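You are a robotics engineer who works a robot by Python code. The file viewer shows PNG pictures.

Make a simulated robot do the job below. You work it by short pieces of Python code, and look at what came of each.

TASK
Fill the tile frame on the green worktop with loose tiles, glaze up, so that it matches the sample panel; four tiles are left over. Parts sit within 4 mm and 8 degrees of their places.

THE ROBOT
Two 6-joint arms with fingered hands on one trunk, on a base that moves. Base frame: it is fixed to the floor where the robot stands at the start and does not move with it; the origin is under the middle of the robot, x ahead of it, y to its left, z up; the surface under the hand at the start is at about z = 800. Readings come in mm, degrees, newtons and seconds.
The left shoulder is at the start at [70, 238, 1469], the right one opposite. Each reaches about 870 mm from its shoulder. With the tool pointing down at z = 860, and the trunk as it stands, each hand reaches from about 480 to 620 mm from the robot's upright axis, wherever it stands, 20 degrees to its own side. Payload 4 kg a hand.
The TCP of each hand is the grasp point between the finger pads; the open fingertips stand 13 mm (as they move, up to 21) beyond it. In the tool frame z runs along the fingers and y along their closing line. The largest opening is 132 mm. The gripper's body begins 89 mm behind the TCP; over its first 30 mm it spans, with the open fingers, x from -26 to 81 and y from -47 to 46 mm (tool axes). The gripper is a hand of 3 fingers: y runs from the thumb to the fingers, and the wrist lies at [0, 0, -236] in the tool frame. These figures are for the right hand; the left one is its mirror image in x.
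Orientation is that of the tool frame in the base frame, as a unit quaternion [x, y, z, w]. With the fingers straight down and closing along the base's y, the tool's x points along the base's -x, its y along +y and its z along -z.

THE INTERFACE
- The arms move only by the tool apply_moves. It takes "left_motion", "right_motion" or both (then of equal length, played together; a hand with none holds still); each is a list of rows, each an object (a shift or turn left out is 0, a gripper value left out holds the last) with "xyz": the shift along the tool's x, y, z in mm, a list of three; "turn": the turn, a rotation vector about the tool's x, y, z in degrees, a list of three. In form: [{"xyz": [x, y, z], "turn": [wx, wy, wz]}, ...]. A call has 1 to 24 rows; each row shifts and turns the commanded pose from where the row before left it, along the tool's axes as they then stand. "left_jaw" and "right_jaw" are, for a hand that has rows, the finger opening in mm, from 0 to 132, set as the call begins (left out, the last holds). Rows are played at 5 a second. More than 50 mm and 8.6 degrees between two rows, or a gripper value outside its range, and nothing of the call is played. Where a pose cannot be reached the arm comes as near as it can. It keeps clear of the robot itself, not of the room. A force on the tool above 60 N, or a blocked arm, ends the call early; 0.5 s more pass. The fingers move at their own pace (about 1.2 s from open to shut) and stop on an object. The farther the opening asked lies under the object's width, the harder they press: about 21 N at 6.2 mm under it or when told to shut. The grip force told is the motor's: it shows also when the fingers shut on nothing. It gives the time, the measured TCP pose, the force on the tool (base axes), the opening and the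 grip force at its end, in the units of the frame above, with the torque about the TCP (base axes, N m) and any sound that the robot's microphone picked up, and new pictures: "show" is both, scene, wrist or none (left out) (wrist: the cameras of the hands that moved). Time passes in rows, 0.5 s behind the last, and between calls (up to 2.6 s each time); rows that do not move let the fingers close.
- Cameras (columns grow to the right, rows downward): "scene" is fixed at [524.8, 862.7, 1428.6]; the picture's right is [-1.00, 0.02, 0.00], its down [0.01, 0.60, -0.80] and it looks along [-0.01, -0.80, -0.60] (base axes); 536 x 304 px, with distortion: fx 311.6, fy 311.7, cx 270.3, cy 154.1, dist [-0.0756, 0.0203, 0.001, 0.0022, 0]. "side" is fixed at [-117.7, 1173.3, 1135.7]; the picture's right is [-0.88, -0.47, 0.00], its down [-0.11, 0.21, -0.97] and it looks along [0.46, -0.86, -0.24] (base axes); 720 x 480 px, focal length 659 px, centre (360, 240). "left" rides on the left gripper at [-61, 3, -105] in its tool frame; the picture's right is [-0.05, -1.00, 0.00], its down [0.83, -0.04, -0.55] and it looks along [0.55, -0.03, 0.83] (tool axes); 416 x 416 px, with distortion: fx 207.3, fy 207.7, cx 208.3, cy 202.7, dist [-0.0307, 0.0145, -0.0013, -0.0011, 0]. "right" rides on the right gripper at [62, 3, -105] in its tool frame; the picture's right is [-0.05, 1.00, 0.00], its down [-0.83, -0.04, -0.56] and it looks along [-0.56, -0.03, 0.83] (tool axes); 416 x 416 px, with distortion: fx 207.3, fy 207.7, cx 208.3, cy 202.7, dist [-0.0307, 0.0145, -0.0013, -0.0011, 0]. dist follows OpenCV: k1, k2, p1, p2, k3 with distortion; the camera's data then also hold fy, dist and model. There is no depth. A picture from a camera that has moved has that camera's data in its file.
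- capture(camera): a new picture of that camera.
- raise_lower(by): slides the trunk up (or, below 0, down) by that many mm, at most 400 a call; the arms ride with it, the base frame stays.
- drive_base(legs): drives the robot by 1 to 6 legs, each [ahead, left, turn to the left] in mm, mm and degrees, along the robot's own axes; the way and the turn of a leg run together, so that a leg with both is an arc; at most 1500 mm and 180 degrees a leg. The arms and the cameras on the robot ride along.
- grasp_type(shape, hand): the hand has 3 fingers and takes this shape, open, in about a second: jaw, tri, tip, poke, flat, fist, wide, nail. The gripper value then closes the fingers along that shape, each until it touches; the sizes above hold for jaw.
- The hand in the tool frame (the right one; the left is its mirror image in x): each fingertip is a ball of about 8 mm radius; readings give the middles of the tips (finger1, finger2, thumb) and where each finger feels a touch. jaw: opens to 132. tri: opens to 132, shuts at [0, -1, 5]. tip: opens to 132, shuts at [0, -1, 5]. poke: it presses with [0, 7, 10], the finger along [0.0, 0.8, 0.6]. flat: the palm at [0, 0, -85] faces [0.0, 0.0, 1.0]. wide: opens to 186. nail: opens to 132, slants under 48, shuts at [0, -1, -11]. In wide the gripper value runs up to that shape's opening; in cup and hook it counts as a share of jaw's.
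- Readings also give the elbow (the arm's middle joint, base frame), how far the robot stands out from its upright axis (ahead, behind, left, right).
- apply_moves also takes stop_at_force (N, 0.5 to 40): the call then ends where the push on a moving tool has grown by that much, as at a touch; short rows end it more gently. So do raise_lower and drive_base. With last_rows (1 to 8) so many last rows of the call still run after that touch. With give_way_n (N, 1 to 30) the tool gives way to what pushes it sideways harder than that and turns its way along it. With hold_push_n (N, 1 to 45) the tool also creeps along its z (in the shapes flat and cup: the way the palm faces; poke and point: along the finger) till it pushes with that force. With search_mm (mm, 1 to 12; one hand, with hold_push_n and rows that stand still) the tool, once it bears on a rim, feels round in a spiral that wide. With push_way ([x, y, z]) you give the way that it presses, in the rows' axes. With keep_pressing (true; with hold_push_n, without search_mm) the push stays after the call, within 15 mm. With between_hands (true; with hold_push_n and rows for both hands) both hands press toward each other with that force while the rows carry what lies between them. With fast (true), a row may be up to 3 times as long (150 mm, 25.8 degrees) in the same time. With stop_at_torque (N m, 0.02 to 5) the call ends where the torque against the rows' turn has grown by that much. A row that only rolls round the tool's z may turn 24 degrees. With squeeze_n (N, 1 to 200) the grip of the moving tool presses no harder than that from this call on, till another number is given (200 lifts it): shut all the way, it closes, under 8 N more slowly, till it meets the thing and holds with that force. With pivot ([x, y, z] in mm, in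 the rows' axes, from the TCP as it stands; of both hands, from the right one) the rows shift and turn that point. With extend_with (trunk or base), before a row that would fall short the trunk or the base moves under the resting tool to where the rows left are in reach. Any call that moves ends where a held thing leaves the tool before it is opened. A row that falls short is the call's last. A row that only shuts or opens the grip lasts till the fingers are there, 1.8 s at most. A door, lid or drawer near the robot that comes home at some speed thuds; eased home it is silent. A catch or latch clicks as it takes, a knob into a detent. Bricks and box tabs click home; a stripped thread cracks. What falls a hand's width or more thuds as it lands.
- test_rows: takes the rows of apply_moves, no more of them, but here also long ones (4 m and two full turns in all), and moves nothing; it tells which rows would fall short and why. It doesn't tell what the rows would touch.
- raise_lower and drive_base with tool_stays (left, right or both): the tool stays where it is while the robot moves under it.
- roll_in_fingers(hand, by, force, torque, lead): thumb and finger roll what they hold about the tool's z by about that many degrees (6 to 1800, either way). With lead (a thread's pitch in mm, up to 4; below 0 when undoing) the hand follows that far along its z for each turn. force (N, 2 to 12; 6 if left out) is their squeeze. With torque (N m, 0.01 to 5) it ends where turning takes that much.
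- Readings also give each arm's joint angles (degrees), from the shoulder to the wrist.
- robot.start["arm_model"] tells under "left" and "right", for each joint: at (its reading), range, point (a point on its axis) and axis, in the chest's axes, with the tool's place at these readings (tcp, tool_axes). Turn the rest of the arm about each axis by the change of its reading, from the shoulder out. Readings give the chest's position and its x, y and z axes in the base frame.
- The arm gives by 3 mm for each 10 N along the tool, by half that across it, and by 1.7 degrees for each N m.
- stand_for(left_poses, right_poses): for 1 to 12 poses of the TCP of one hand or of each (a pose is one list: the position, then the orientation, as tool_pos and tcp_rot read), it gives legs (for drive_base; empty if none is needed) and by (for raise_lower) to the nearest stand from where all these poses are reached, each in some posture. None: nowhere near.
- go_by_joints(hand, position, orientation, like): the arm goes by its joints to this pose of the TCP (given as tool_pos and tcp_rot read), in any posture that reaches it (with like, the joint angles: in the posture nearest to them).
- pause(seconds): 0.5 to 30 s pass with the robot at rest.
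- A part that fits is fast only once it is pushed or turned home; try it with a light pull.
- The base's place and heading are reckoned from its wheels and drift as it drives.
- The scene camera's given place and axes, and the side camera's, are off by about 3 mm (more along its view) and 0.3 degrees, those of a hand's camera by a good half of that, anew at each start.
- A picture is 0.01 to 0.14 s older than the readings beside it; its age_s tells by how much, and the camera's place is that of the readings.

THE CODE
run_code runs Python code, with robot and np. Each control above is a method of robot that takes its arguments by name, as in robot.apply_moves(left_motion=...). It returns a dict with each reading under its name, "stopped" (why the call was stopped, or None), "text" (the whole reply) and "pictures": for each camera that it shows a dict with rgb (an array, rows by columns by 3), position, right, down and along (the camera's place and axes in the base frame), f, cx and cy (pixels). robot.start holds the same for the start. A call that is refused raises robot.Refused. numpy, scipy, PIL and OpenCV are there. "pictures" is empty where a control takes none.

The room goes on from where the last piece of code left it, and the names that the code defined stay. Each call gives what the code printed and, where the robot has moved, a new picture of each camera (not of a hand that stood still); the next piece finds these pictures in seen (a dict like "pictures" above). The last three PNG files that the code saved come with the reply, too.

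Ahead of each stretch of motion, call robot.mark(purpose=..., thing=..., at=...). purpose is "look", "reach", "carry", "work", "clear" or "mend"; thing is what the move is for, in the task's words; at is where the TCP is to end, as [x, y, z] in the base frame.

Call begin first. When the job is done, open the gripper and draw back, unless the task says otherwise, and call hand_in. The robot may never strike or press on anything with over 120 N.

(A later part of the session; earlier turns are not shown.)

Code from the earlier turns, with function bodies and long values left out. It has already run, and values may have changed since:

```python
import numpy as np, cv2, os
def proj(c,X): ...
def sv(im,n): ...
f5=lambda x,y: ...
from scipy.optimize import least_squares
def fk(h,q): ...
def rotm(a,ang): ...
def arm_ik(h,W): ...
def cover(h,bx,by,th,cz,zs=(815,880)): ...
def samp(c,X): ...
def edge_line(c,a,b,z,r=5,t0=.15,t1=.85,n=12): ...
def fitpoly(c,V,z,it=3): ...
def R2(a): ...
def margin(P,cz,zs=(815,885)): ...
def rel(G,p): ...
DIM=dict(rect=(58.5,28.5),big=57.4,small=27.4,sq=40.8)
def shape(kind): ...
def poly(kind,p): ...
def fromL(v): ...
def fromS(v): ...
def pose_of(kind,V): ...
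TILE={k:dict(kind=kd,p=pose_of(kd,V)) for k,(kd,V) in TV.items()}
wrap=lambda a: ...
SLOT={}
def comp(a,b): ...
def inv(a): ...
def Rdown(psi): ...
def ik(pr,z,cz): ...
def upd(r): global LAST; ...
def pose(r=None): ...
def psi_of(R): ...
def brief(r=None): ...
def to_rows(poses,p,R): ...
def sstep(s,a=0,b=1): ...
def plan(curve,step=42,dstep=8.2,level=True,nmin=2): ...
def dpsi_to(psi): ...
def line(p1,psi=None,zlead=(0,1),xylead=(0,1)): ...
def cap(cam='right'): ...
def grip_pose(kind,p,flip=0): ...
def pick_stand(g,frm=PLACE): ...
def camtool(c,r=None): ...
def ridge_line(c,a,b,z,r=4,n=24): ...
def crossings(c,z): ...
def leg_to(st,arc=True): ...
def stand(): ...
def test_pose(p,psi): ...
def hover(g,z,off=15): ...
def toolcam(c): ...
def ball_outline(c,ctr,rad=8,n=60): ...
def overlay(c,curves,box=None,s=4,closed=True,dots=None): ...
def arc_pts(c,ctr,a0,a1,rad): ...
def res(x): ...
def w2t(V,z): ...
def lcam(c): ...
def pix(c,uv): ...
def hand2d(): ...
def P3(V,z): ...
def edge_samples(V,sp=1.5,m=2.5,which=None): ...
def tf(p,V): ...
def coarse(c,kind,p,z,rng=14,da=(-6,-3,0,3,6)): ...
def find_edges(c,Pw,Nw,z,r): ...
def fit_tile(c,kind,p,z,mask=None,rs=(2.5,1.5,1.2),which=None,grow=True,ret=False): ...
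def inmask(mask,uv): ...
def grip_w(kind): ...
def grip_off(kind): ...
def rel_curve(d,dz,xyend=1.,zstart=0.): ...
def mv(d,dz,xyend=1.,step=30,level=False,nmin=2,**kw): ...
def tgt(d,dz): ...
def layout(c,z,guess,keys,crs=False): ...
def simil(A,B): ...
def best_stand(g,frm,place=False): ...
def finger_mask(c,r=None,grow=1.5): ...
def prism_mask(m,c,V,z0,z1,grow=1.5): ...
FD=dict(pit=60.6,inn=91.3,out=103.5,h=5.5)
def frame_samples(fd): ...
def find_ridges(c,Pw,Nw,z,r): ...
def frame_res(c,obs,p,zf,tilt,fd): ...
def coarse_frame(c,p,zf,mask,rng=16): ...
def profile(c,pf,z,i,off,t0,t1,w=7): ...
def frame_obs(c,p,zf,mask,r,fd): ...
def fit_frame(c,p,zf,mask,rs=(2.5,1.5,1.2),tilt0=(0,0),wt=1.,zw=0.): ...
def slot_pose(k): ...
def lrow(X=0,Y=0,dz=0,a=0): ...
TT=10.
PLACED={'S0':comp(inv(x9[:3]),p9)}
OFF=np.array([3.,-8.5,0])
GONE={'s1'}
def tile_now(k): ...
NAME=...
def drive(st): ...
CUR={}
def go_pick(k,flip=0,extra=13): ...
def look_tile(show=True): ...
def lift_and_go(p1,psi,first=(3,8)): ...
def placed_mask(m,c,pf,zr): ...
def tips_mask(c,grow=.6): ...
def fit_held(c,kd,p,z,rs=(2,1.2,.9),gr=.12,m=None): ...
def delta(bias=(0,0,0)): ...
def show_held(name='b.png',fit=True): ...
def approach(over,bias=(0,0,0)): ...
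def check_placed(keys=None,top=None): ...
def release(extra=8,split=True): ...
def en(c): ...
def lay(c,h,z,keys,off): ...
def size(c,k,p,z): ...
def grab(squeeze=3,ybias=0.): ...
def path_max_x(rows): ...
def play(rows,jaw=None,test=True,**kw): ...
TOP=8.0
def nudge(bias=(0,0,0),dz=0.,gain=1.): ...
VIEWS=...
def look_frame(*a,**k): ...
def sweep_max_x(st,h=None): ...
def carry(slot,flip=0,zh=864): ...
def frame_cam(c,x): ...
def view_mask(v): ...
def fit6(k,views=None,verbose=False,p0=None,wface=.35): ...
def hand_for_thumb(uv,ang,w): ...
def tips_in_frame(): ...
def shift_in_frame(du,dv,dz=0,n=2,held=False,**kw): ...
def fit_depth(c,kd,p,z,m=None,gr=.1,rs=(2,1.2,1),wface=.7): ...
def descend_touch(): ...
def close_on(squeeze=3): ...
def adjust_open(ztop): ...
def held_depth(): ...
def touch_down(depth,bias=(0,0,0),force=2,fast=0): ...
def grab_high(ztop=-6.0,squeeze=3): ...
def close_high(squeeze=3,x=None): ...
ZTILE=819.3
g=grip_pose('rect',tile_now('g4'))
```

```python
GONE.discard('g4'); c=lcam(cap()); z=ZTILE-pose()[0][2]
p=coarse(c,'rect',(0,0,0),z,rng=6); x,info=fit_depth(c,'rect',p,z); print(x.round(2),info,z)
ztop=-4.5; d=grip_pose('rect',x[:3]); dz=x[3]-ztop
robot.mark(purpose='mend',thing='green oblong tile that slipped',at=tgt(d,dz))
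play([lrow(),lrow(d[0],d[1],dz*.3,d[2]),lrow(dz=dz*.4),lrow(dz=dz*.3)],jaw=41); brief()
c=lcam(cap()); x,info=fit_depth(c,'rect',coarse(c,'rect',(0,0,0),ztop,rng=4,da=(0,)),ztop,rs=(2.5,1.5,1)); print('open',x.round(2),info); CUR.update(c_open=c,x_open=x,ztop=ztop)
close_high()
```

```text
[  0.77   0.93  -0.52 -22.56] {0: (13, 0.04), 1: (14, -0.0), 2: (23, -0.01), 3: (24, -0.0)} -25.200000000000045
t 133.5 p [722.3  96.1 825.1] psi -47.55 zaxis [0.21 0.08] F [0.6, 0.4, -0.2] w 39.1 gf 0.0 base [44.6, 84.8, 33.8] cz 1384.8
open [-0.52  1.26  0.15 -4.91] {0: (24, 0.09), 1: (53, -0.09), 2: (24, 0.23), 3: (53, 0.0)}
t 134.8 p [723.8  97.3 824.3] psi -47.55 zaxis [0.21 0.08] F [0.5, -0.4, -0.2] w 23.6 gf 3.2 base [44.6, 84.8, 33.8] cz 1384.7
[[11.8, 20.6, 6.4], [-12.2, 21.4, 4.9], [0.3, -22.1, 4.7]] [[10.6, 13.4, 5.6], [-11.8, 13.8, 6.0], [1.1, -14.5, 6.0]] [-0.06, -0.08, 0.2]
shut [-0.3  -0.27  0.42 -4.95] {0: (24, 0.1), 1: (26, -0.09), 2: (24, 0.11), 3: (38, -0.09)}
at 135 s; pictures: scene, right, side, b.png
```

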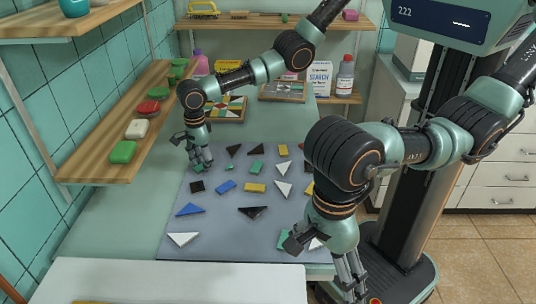

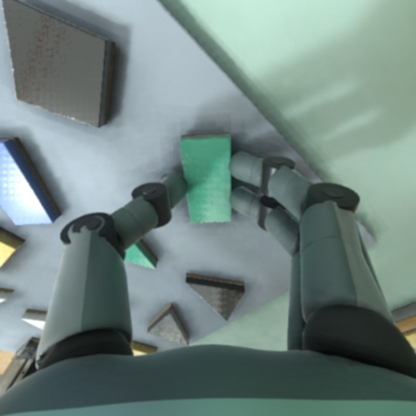

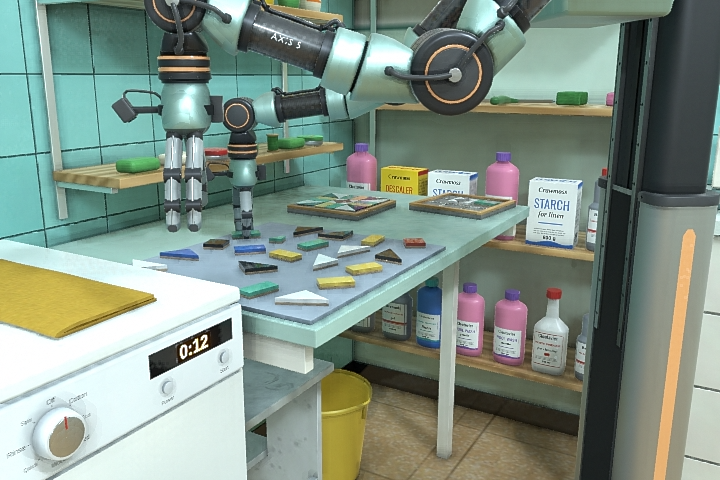

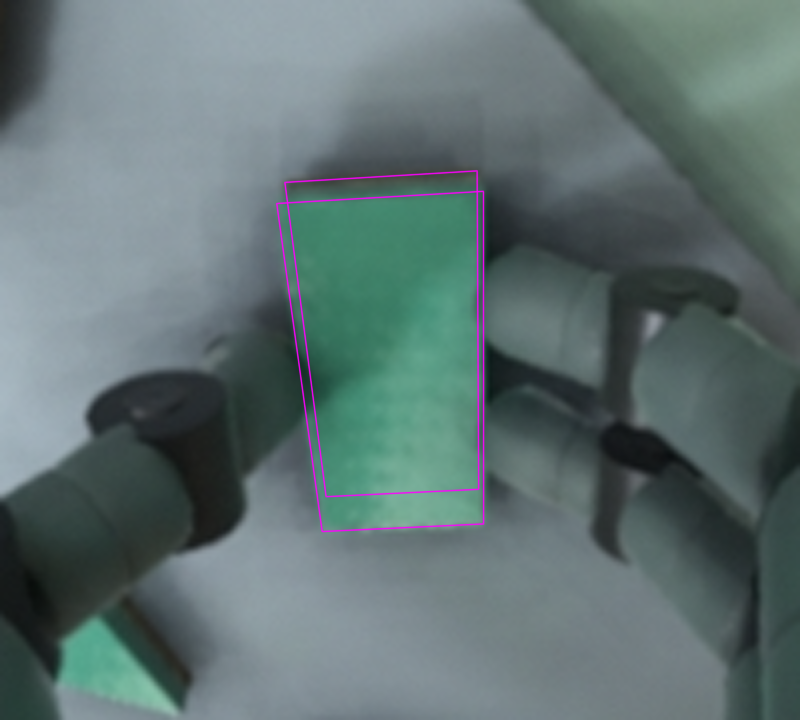

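```python
carry('G0',180,zh=866); held_depth()
```

```text
stand [ 0. 40. 10.] goal [ 505.1 -451.2  -99. ] arm first True
t 137.3 p [ 700.7 -161.4  864.4] psi -74.71 zaxis [0.2  0.26] F [-0.5, 0.1, -0.4] w 23.6 gf 2.5 base [44.5, 84.8, 33.8] cz 1385.6
[[11.0, 13.8, 6.4], [-11.6, 14.2, 4.9], [0.2, -15.0, 5.8]]
t 139.6 p [ 499.2 -447.7  863.5] psi -98.60 zaxis [ 0.22 -0.13] F [-0.4, -0.7, 0.8] w 23.6 gf 3.1 base [-1.5, 43.2, 10.2] cz 1386.3
coarse shift [-2.  3.  0.]
frame [ 15.55 -50.77  90.33 -48.55  -0.14  -0.13] [(50, 0.08), (155, 0.11), (111, 0.3)] rib z 814.9
held [-0.13  0.1   0.08] {'grow': np.float64(0.08), 'n': 72, 'edge': {0: 0.03, 1: -0.15, 2: 0.08, 3: 0.0}, 'rms': 0.19} was [-0.3  -0.27  0.42] | off goal [-10.06   0.86   0.1 ] bottom over ribs 33.6
held fit [-0.1   0.05  0.2 ] {0: (29, -0.01, 0.29), 1: (29, -0.11, 0.41), 2: (31, 0.02, 0.3), 3: (48, -0.01, 0.25)}
held, free depth [-0.09  0.18  0.18 -4.78] {0: (23, 0.01), 1: (24, -0.15), 2: (24, 0.04), 3: (37, -0.0)}
at 140 s; pictures: scene, right, left, side, a.png, b.png
```

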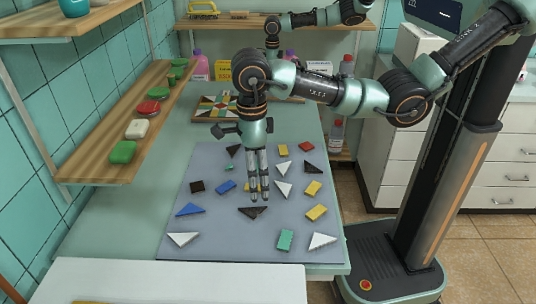

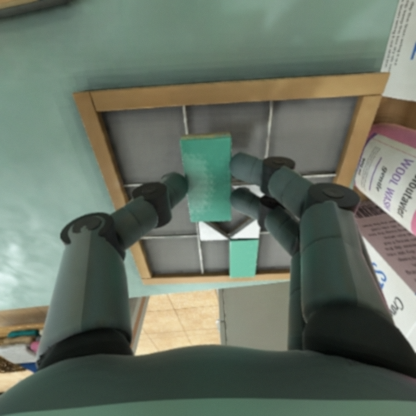

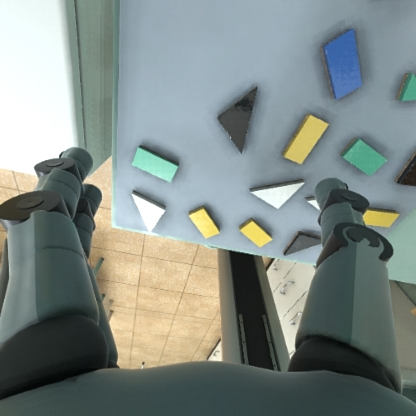

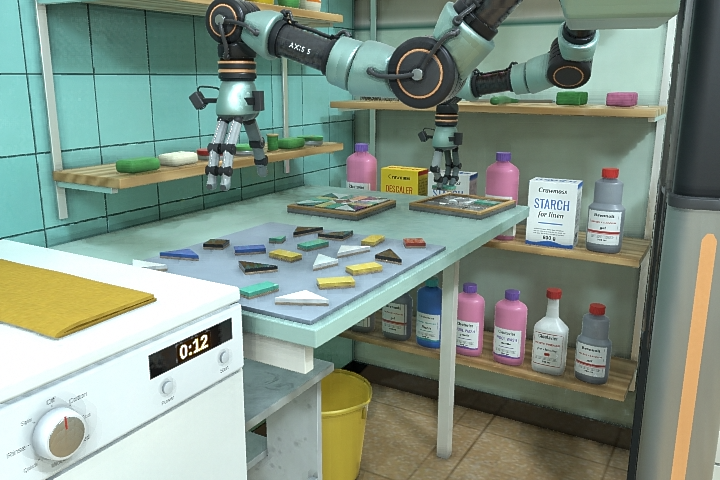

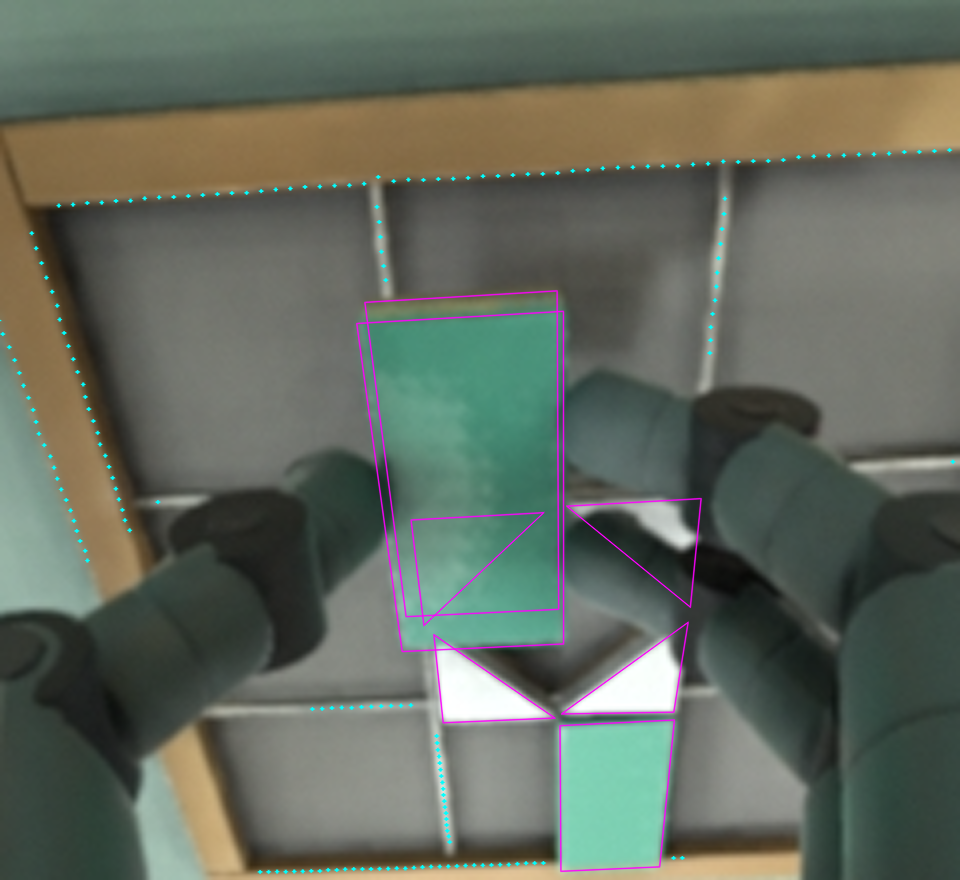

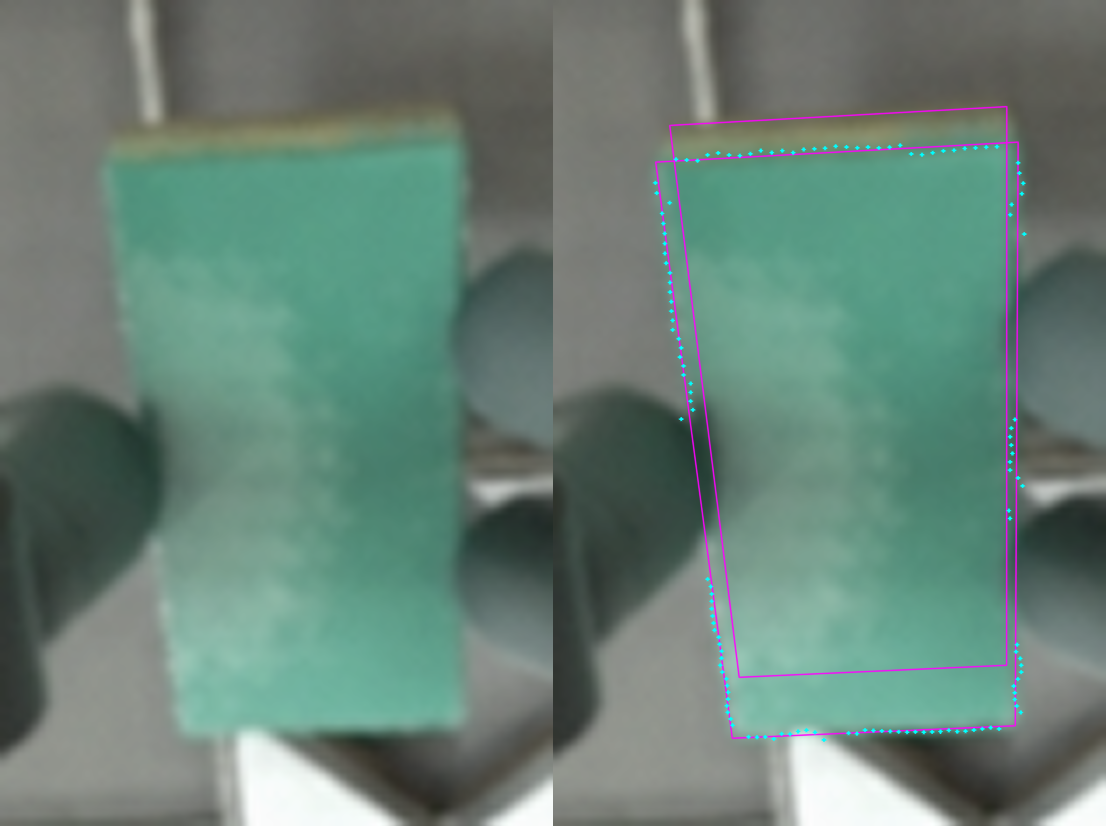

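```python
def calib_frame(views):
    OBS=[]
    for v in views:
        c,x=v[0],v[1]; m=view_mask(v).copy()
        for k in v[4]: m=prism_mask(m,c,poly(SLOT[k][0],comp(x[:3],PLACED[k])),x[3]+TOP,x[3]-2,1.5)
        OBS.append(frame_obs(c,x[:3],x[3],m,1.3,FD))
    def res(p):
        fd=dict(FD,inn=p[0],out=p[1],h=p[2]); X=p[3:].reshape(-1,6)
        return np.concatenate([frame_res(v[0],o,x[:3],x[3],x[4:],fd) for v,o,x in zip(views,OBS,X)])
    s=least_squares(res,np.r_[FD['inn'],FD['out'],FD['h'],np.concatenate([v[1] for v in views])],loss='cauchy',f_scale=.2); X=s.x[3:].reshape(-1,6)
    print(s.x[:3].round(2)); i=0
    for v,o,x in zip(views,OBS,X):
        e=s.fun[i:i+len(o[2])]; i+=len(o[2]); side=(np.degrees(np.arctan2(o[1][:,1],o[1][:,0])).round()//90%4).astype(int)
        print((x-v[1]).round(2),[[round(float(np.median(e[(o[2]==t)&(side==k)])),2) if ((o[2]==t)&(side==k)).sum()>4 else None for k in range(4)] for t in range(3)])
    return s.x[:3]
print(len(VIEWS)); cal=calib_frame([VIEWS[i] for i in (0,1,2,4,7,9,10,12,13,15,-1)])
```

```text
19
[ 90.33 102.28   3.34]
[ 0.01 -0.01  0.01  0.    0.01 -0.01] [[-0.01, -0.06, 0.0, 0.04], [-0.15, None, -0.05, -0.09], [0.02, 0.04, 0.08, 0.11]]
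[ 0.01 -0.01  0.02 -0.01 -0.   -0.01] [[0.04, 0.0, 0.02, -0.01], [None, -0.03, 0.11, -0.2], [0.05, -0.47, -0.04, 0.04]]
[ 0.02  0.02 -0.    0.02  0.01  0.03] [[-0.01, 0.06, 0.03, 0.02], [-0.26, 0.21, -0.09, None], [0.05, -0.09, -0.04, 0.05]]
[ 0.02  0.03 -0.01  0.05  0.01  0.02] [[-0.02, -0.02, -0.02, -0.07], [-0.31, 0.24, 0.03, None], [None, -0.09, -0.1, 0.06]]
[ 0.01  0.02 -0.    0.03  0.02  0.03] [[0.04, -0.02, -0.1, -0.05], [None, 0.06, 0.07, None], [-0.04, 0.08, -0.25, 0.05]]
[-0.    0.03 -0.    0.04  0.02  0.01] [[-0.01, 0.02, -0.02, -0.01], [None, 0.05, 0.02, None], [-0.01, -0.03, -0.13, 0.05]]
[ 0.01 -0.01 -0.    0.    0.01 -0.  ] [[-0.0, 0.01, -0.06, -0.05], [-0.21, 0.16, 0.08, None], [None, -0.05, -0.07, 0.09]]
[-0.05 -0.01  0.01 -0.09 -0.06 -0.06] [[None, -0.03, -0.01, -0.01], [None, 0.09, 0.06, -0.06], [None, -0.19, -0.14, 0.08]]
[-0.02 -0.02  0.   -0.12 -0.12 -0.03] [[None, -0.07, 0.03, None], [None, 0.12, 0.42, -0.05], [None, -0.2, -0.33, 0.05]]
[-0.04 -0.01  0.   -0.08 -0.09 -0.04] [[None, -0.06, -0.0, None], [None, 0.1, 0.49, -0.12], [None, -0.2, -0.13, 0.09]]
[-0.01 -0.15 -0.01 -0.08 -0.   -0.02] [[None, 0.07, -0.02, 0.05], [-0.01, 0.18, 0.1, -0.1], [None, -0.44, -0.16, 0.24]]
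at 140 s; pictures: none, as the robot has not moved
```

```python
FD.update(inn=90.3,out=102.3,h=3.35)
for i in range(4): SLOT[f'G{i}']=('rect',np.r_[R2(90*i)@[60.7,14.8],wrap(90+90*i)])
def take_fit(w=1.): CUR['inh']=CUR['inh']+w*(.5*(CUR['inh_fit']+CUR['inh_now'])-CUR['inh'])
CUR['zin']=-4.9; CUR['goal']=comp(SLOT['G0'][1],(0,0,180)); take_fit(); approach(8.5); take_fit(); touch_down(10.3,fast=3); held_depth()
```

```text
t 140.7 p [ 505.3 -447.6  839. ] psi -98.60 zaxis [ 0.11 -0.01] F [0.0, -0.4, -0.2] w 23.6 gf 3.3 base [-1.5, 43.1, 10.2] cz 1386.3
frame [ 15.07 -59.56  90.3  -23.51  -0.2   -0.26] [(36, 0.07), (143, 0.11), (95, 0.26)] rib z 815.5
held [-0.08  0.05  0.12] {'grow': np.float64(-0.0), 'n': 74, 'edge': {0: -0.36, 1: 0.1, 2: -0.09, 3: 0.01}, 'rms': 0.19} was [-0.11  0.07  0.14] | off goal [-0.98  0.07 -0.16] bottom over ribs 8.6
held fit [-0.05  0.54  0.19] {0: (30, -0.08, 0.28), 1: (34, -0.0, 0.14), 2: (22, -0.72, 0.1), 3: (49, 0.0, 0.16)}
corr [0.02 0.76 0.15]
STOPPED: stopped in row 10 (right hand): the force on the tool changed by as much as was asked; the commanded pose now lies on the row's line, as far along as the tool got
t 143.1 p [ 509.1 -449.6  829.3] psi -97.91 zaxis [0.01 0.11] F [-0.2, -0.7, -0.2] w 24.0 gf 3.2 base [-1.5, 43.2, 10.2] cz 1386.2
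frame [ 13.99 -61.45  89.81 -13.94  -0.18  -0.35] [(38, 0.09), (127, 0.11), (83, 0.2)] rib z 815.4
held [ 0.1  -0.15  0.1 ] {'grow': np.float64(0.08), 'n': 60, 'edge': {0: 0.01, 1: -0.0, 2: 0.01, 3: -0.02}, 'rms': 0.08} was [-0.07  0.3   0.15] | off goal [ 1.01 -0.54  0.34] bottom over ribs -1.0
held fit [ 0.04 -0.12  0.02] {0: (31, -0.01, 0.1), 1: (35, -0.02, 0.15), 2: (31, -0.09, 0.12), 3: (29, -0.1, 0.39)}
held, free depth [ 0.07 -0.2   0.01 -5.02] {0: (24, 0.01), 1: (26, -0.01), 2: (24, -0.0), 3: (23, -0.09)}
at 143 s; pictures: scene, right, side, a.png, b.png
```

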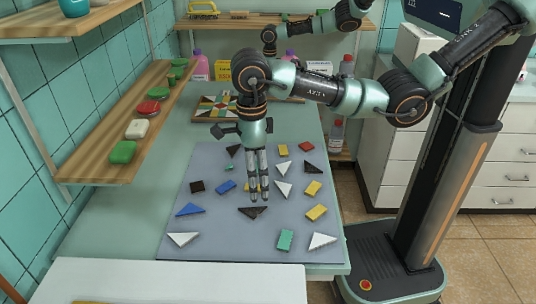

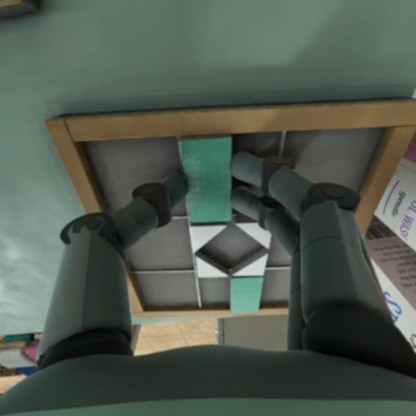

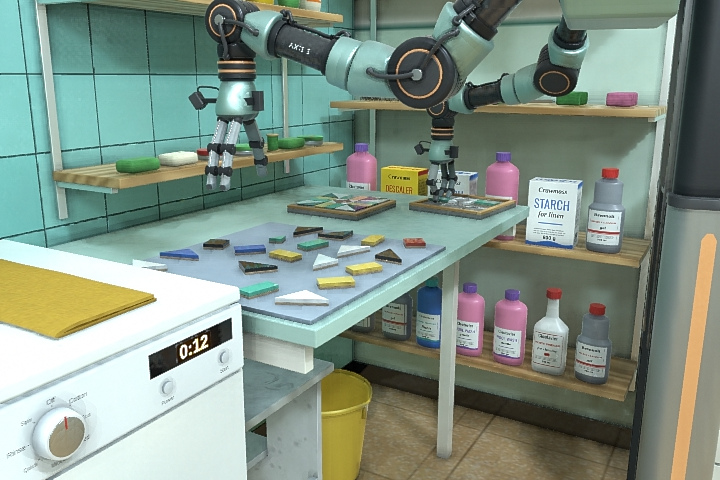

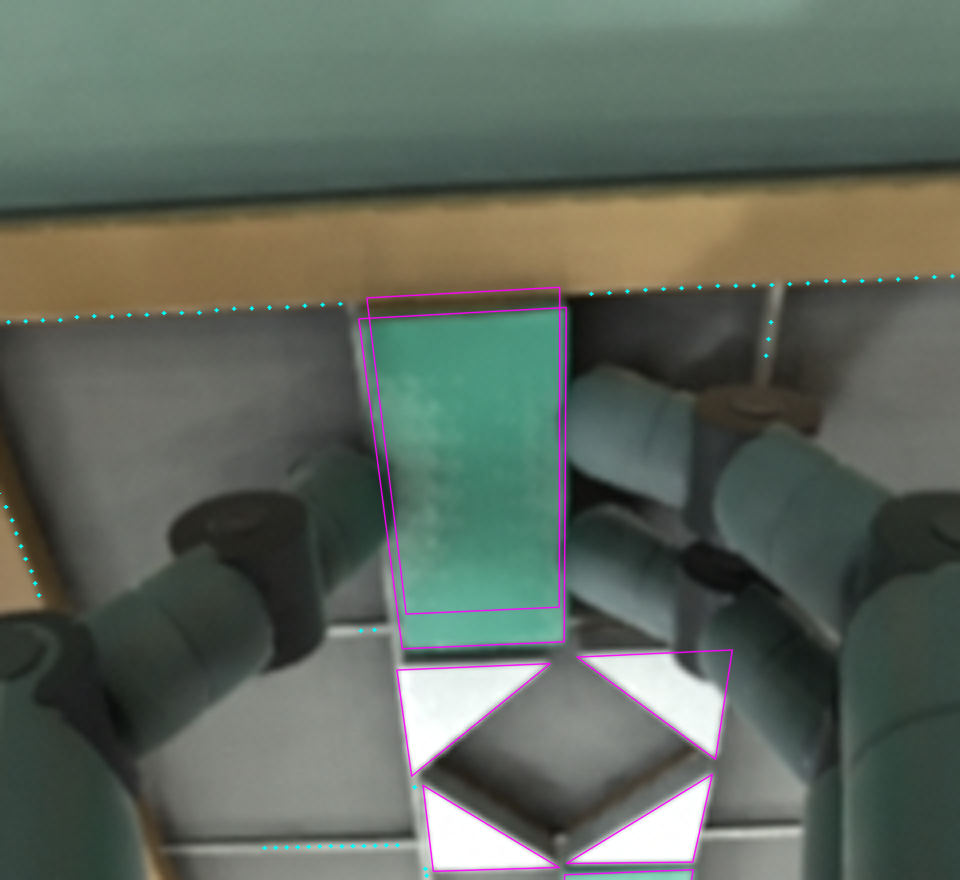

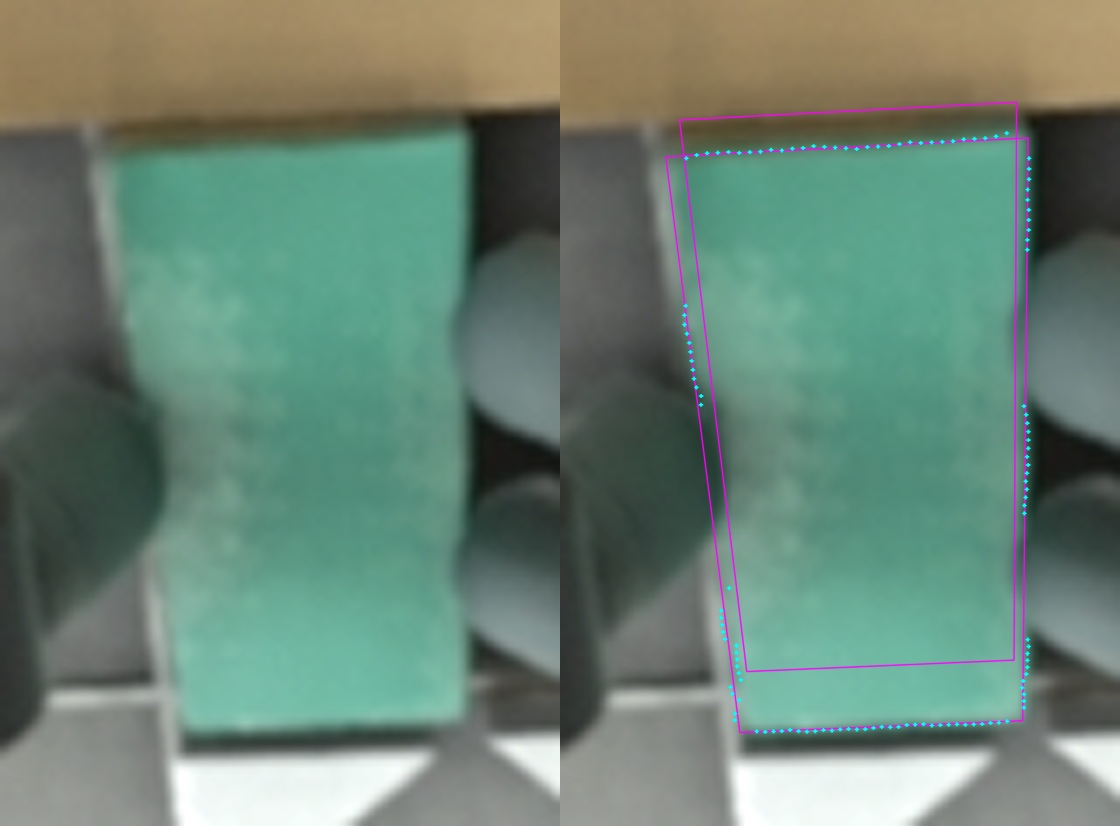

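```python
take_fit(); nudge(bias=(0,.9,0),dz=-.4); take_fit(); release(extra=11,split=False)
```

```text
corr [-1.58 -0.57 -0.25]
t 143.7 p [ 509.3 -447.   829.7] psi -98.49 zaxis [0.12 0.11] F [0.5, -0.7, 0.8] w 24.0 gf 2.7 base [-1.5, 43.2, 10.2] cz 1386.3
frame [ 15.65 -60.88  90.34 -13.71  -0.06  -0.26] [(38, 0.09), (130, 0.11), (82, 0.23)] rib z 816.0
held [-0.1  -0.26  0.13] {'grow': np.float64(0.2), 'n': 72, 'edge': {0: -0.11, 1: 0.19, 2: -0.09, 3: 0.11}, 'rms': 0.11} was [ 0.07 -0.13  0.06] | off goal [ 0.14  0.42 -0.28] bottom over ribs -1.2
held fit [-0.12 -0.24  0.05] {0: (31, -0.0, 0.12), 1: (35, 0.21, 0.21), 2: (31, 0.0, 0.14), 3: (46, 0.19, 0.24)}
t 145.8 p [ 497.5 -446.3  865.3] psi -98.49 zaxis [0.12 0.11] F [0.4, -0.2, -0.1] w 33.0 gf 0.1 base [-1.5, 43.2, 10.2] cz 1386.2
frame [ 15.96 -48.98  90.28 -50.03  -0.02  -0.13] [(48, 0.11), (141, 0.1), (121, 0.36)] rib z 815.3
S0 [19.17 20.65 45.2 ] off [-0.73  0.75  0.2 ] {'grow': np.float64(0.42), 'n': 53, 'edge': {0: 0.01, 1: 0.01, 2: -0.01}, 'rms': 0.09}
S1 [-19.91  18.4  135.15] off [-0.01 -1.5   0.15] {'grow': np.float64(0.19), 'n': 53, 'edge': {0: 0.01, 1: -0.0, 2: 0.0}, 'rms': 0.08}
S3 [ 20.37 -19.65 -46.75] off [ 0.47  0.25 -1.75] {'grow': np.float64(-0.0), 'n': 10, 'edge': {1: -0.01, 2: -0.0}, 'rms': 0.09}
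S2 [ -19.68  -18.79 -137.12] off [ 0.22  1.11 -2.12] {'grow': np.float64(0.0), 'n': 32, 'edge': {0: 0.0, 2: -0.01}, 'rms': 0.09}
G2 [-59.97 -14.7  -89.9 ] off [0.73 0.1  0.1 ] {'grow': np.float64(0.41), 'n': 102, 'edge': {0: -0.42, 1: 0.04, 2: -0.13, 3: 0.06}, 'rms': 0.09}
G0 [ 60.39  15.63 -90.02] off [-0.31  0.83 -0.02] {'grow': np.float64(0.67), 'n': 102, 'edge': {0: 0.0, 1: 0.0, 2: 0.01, 3: 0.02}, 'rms': 0.09}
at 146 s; pictures: scene, right, side, b.png, a.png
```

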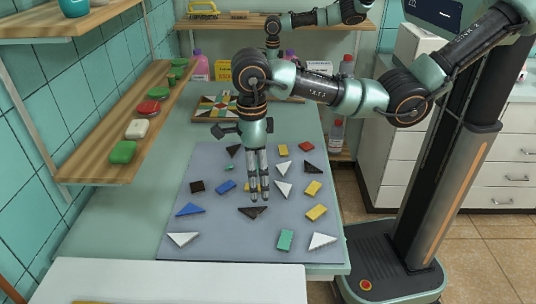

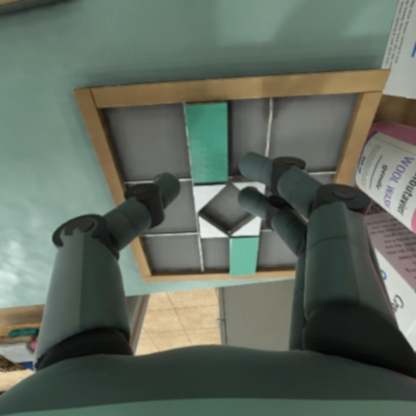

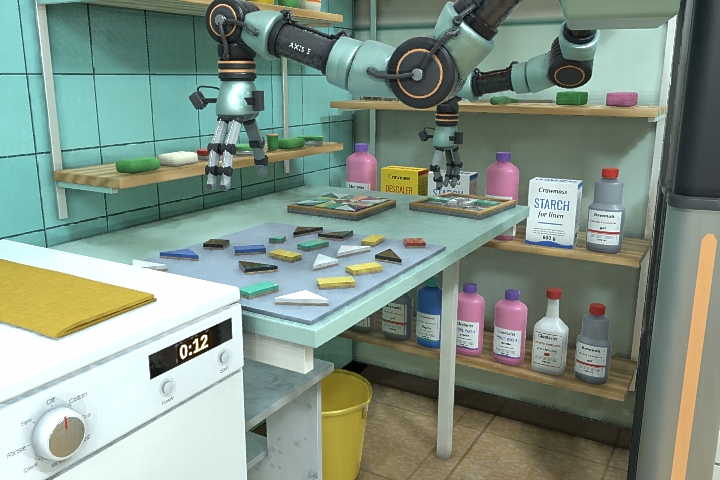

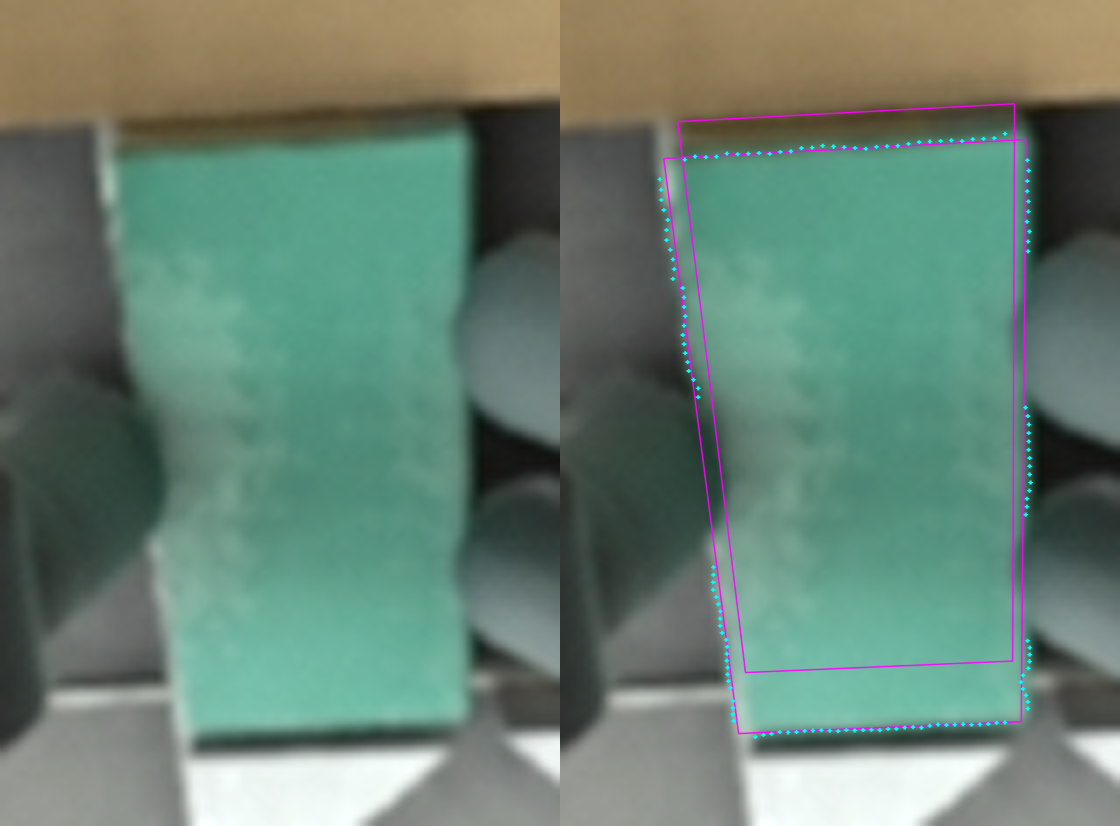

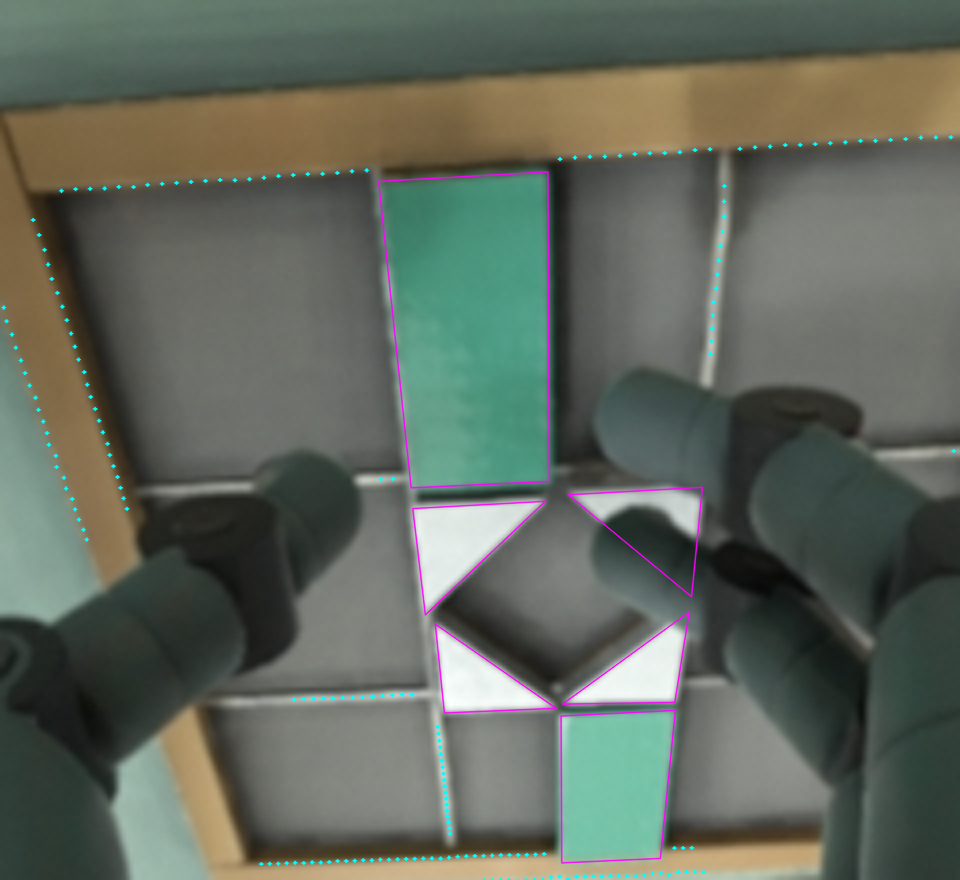

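```python
c,x=CUR['c'],CUR['x']; PLACED['G0']=np.array([60.6,15.2,-90.1])
V=poly('rect',comp(x[:3],PLACED['G0'])); P,N,I=edge_samples(V); d,gq,ok,_=find_edges(c,P,N,x[3]+TOP,1.5); print([np.round(np.percentile(d[I==i],[20,50,80]),2) for i in range(4)])
sv(np.hstack([overlay(c,cv,(175,240,90,195),9) for cv in ([],[proj(c,P3(V,x[3]+TOP))])]),'a.png')
```

```text
[array([0.8, 0.9, 1. ]), array([0.2, 0.2, 0.3]), array([0.3, 0.6, 0.8]), array([1. , 1.1, 1.2])]
at 146 s; pictures: a.png
```

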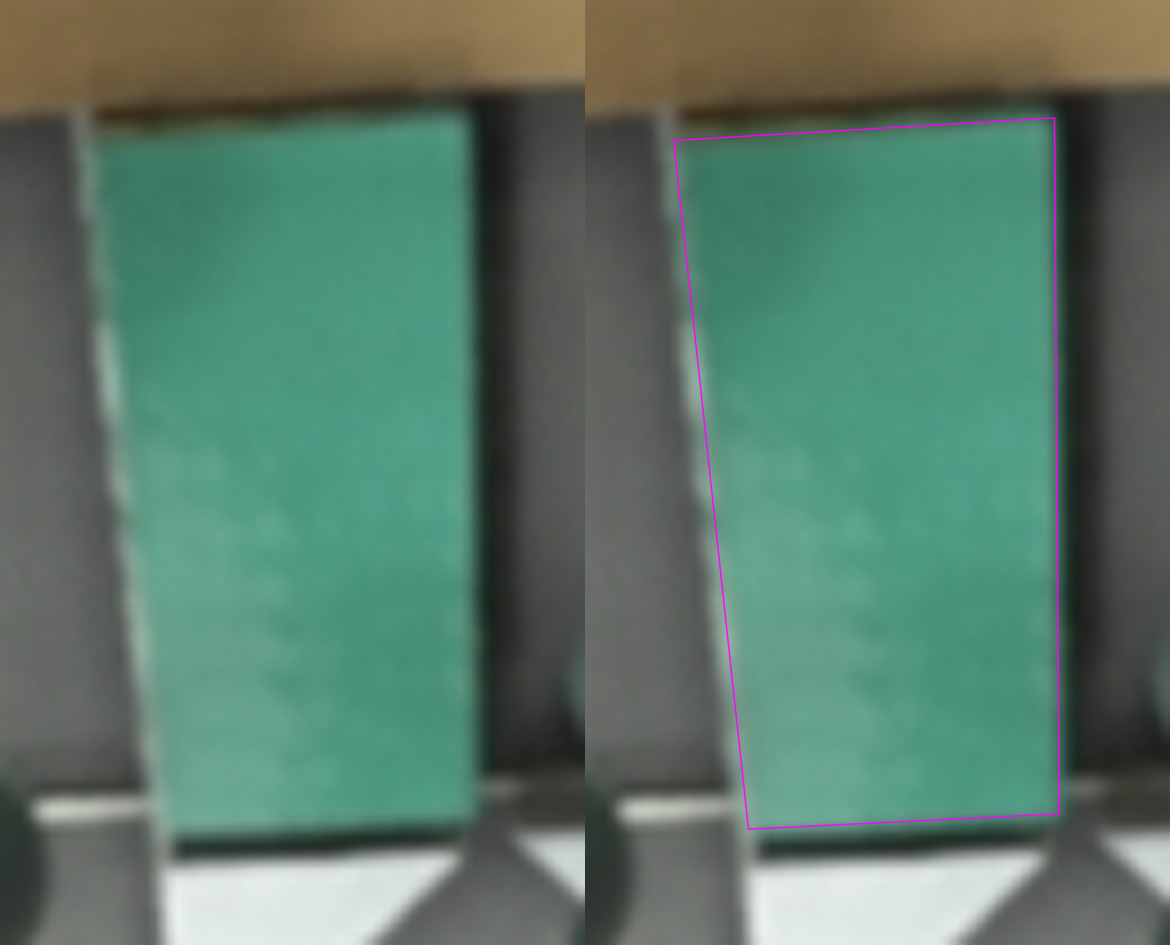

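```python
PLACED['G0']=np.array([60.3,15.2,-90.1])
go_pick('g3'); grab_high(-4.4); close_high()
```

```text
stand [  1.5 120.   52. ] grip [477.1 383.8 -16.4]
t 150.9 p [470.8 369.  861.1] psi -16.51 zaxis [ 0.21 -0.28] F [-0.2, -0.1, -0.8] w 39.1 gf 0.0 base [-1.7, 119.6, 51.4] cz 1385.9
tile [ 6.6  11.64  0.4 ] expected [ 1.9 16.   0.1] {'grow': np.float64(0.15), 'n': 102, 'edge': {0: 0.1, 1: -0.0, 2: 0.1, 3: 0.0}, 'rms': 0.1}
hover depth -41.3 -41.8
t 153.1 p [482.8 380.7 827.6] psi -16.26 zaxis [ 0.16 -0.02] F [0.2, 0.7, -0.4] w 39.1 gf 0.0 base [-1.7, 119.6, 51.4] cz 1385.9
open [-1.04 -2.24 -0.18 -7.09] {0: (24, 0.19), 1: (53, -0.1), 2: (24, 0.1), 3: (53, -0.1)}
t 154.8 p [480.6 380.2 822.9] psi -16.58 zaxis [ 0.07 -0.09] F [0.0, -0.6, 0.1] w 24.1 gf 2.9 base [-1.7, 119.6, 51.4] cz 1385.9
[[12.3, 21.2, 5.0], [-12.0, 21.5, 4.8], [0.3, -21.1, 3.7]] [[12.0, 13.2, 5.2], [-11.1, 14.3, 5.2], [0.3, -14.2, 4.9]] [0.01, -0.2, 0.05]
shut [ 0.12 -0.17 -0.63 -3.88] {0: (24, 0.09), 1: (28, -0.1), 2: (24, 0.18), 3: (38, -0.1)}
at 155 s; pictures: scene, right, left, side, a.png, c.png, b.png
```

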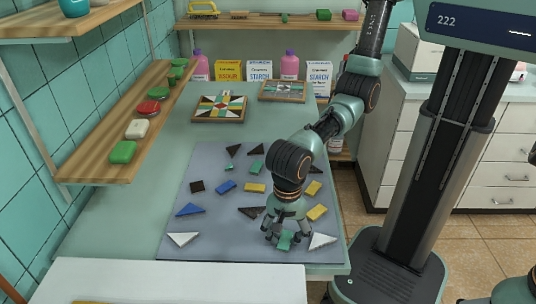

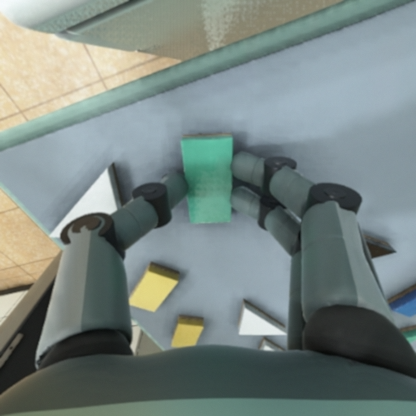

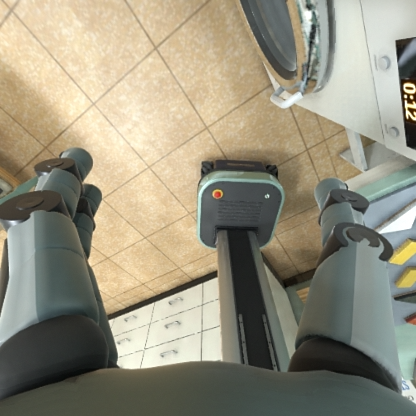

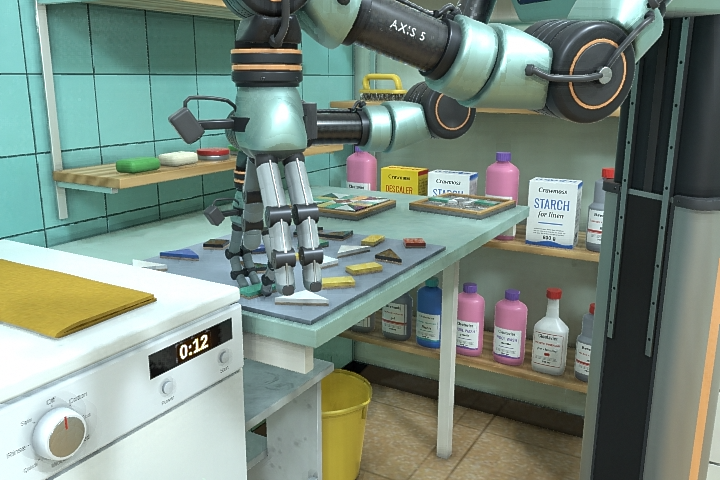

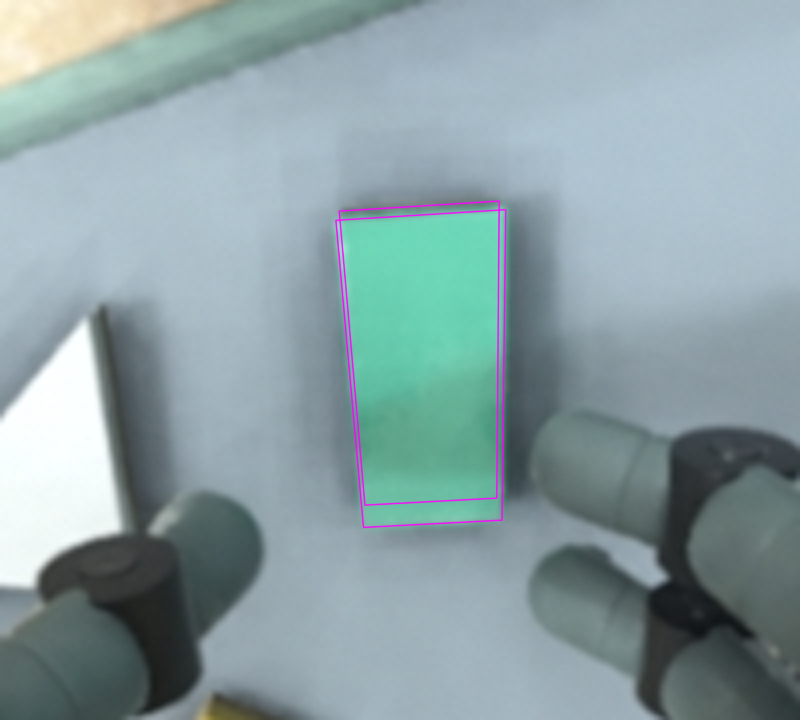

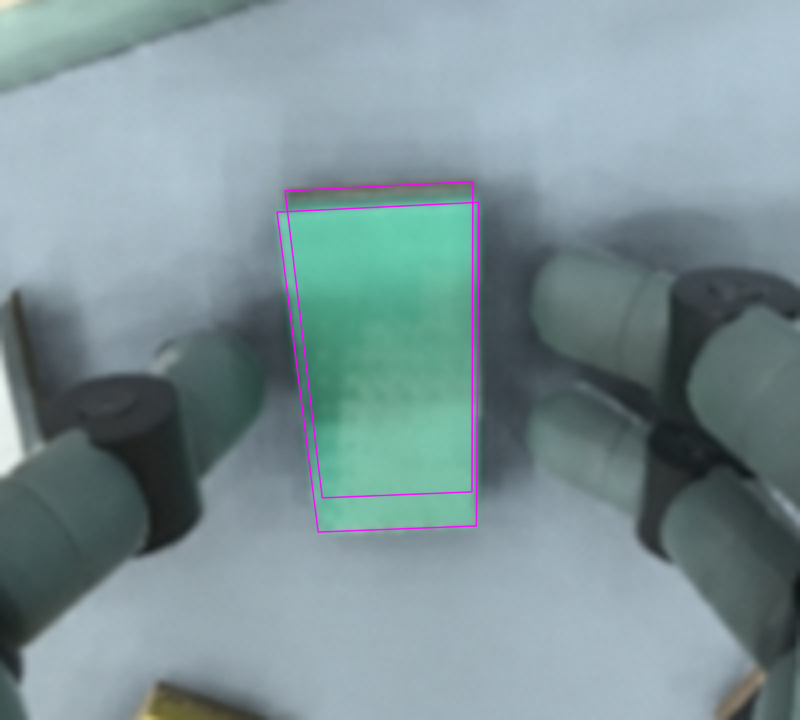

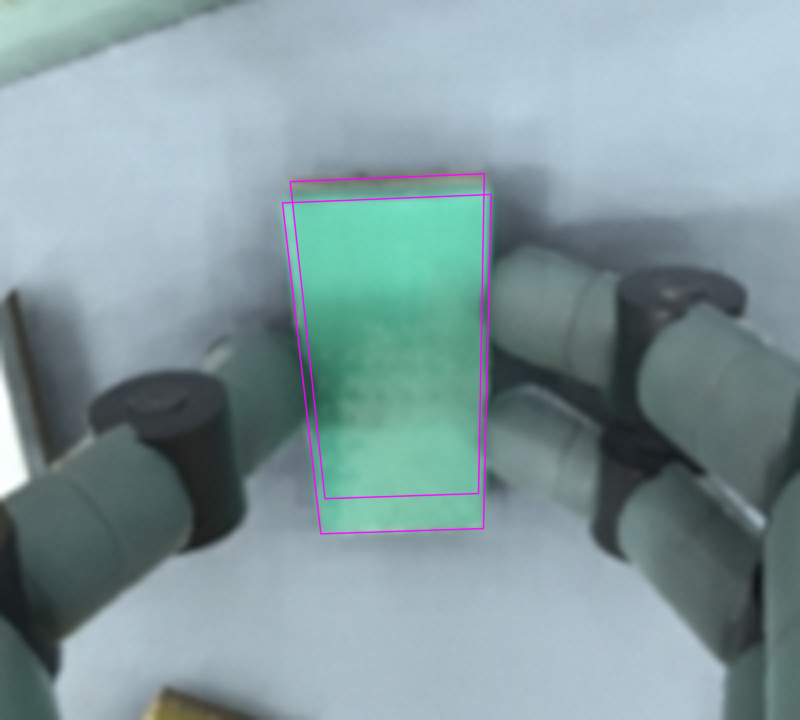

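```python
def mv(d,dz,xyend=1.,step=30,level=False,nmin=2,**kw): return play(plan(rel_curve(d,dz,xyend),step=step,level=level,nmin=nmin)+[lrow()],**kw)
def go_pick(k,flip=0,extra=13):
    kd=TILE[k]['kind']; g=grip_pose(kd,tile_now(k),flip); st=best_stand(g,stand()); h=hover(g,863,12)
    CUR.clear(); CUR.update(k=k,kd=kd,flip=flip); print('stand',st,'grip',g.round(1))
    robot.mark(purpose='reach',thing=NAME[k[0]],at=[round(g[0],1),round(g[1],1),824])
    drive(st); play(plan(line(h,g[2]))+[lrow()],jaw=grip_w(kd)+extra); brief(); print('hover miss',(pose()[0]-h).round(1)); look_tile()
carry('G1',180,zh=866); held_depth(); take_fit(); approach(8.5); held_depth()
```

```text
stand [ 0. 40.  8.] goal [ 440.6 -392.5   -7.6] arm first True
t 158.3 p [625.9 104.6 866.6] psi 36.00 zaxis [-0.05 -0.1 ] F [-0.7, 0.1, -0.8] w 24.1 gf 2.8 base [-1.7, 119.6, 51.4] cz 1385.2
[[12.0, 13.8, 4.8], [-11.1, 14.4, 4.5], [0.2, -14.1, 5.1]]
t 160.9 p [ 441.4 -397.5  866.3] psi -7.06 zaxis [0. 0.] F [0.8, 0.2, -0.5] w 24.0 gf 2.7 base [-3.7, 37.6, 8.1] cz 1385.2
coarse shift [-3.  1.  0.]
frame [  9.13 -55.23  -1.27 -51.31  -0.01  -0.12] [(55, 0.1), (164, 0.11), (116, 0.18)] rib z 815.0
held [ 0.17 -0.1  -0.02] {'grow': np.float64(-0.21), 'n': 72, 'edge': {0: -0.32, 1: 0.04, 2: -0.04, 3: 0.04}, 'rms': 0.21} was [ 0.12 -0.17 -0.63] | off goal [ 4.57 -5.85  0.64] bottom over ribs 37.4
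held fit [ 0.04 -0.24 -0.89] {0: (23, -0.54, 0.38), 1: (29, -0.27, 0.29), 2: (31, -0.24, 0.12), 3: (40, -0.03, 0.44)}
held, free depth [ 0.09 -1.06 -0.11 -5.92] {0: (23, 0.01), 1: (23, -0.0), 2: (24, 0.01), 3: (37, 0.01)}
t 162.0 p [ 439.7 -392.1  838.3] psi -7.54 zaxis [-0.15  0.17] F [0.3, 0.0, -0.7] w 24.0 gf 3.0 base [-3.7, 37.6, 8.1] cz 1385.3
frame [ 12.88 -60.92  -0.73 -22.44  -0.07  -0.3 ] [(41, 0.07), (155, 0.09), (102, 0.23)] rib z 815.9
held [-0.06  0.38 -0.61] {'grow': np.float64(0.15), 'n': 71, 'edge': {0: -0.1, 1: 0.09, 2: -0.1, 3: 0.13}, 'rms': 0.2} was [ 0.1  -0.17 -0.46] | off goal [ 1.24 -0.11  0.28] bottom over ribs 8.6
held fit [-0.01  0.45 -0.5 ] {0: (30, -0.0, 0.2), 1: (30, 0.1, 0.13), 2: (28, -0.2, 0.36), 3: (43, 0.2, 0.5)}
held, free depth [ 0.02  0.41 -0.5  -3.86] {0: (23, -0.01), 1: (24, 0.08), 2: (21, -0.07), 3: (36, 0.29)}
at 162 s; pictures: scene, right, left, side, a.png, b.png
```

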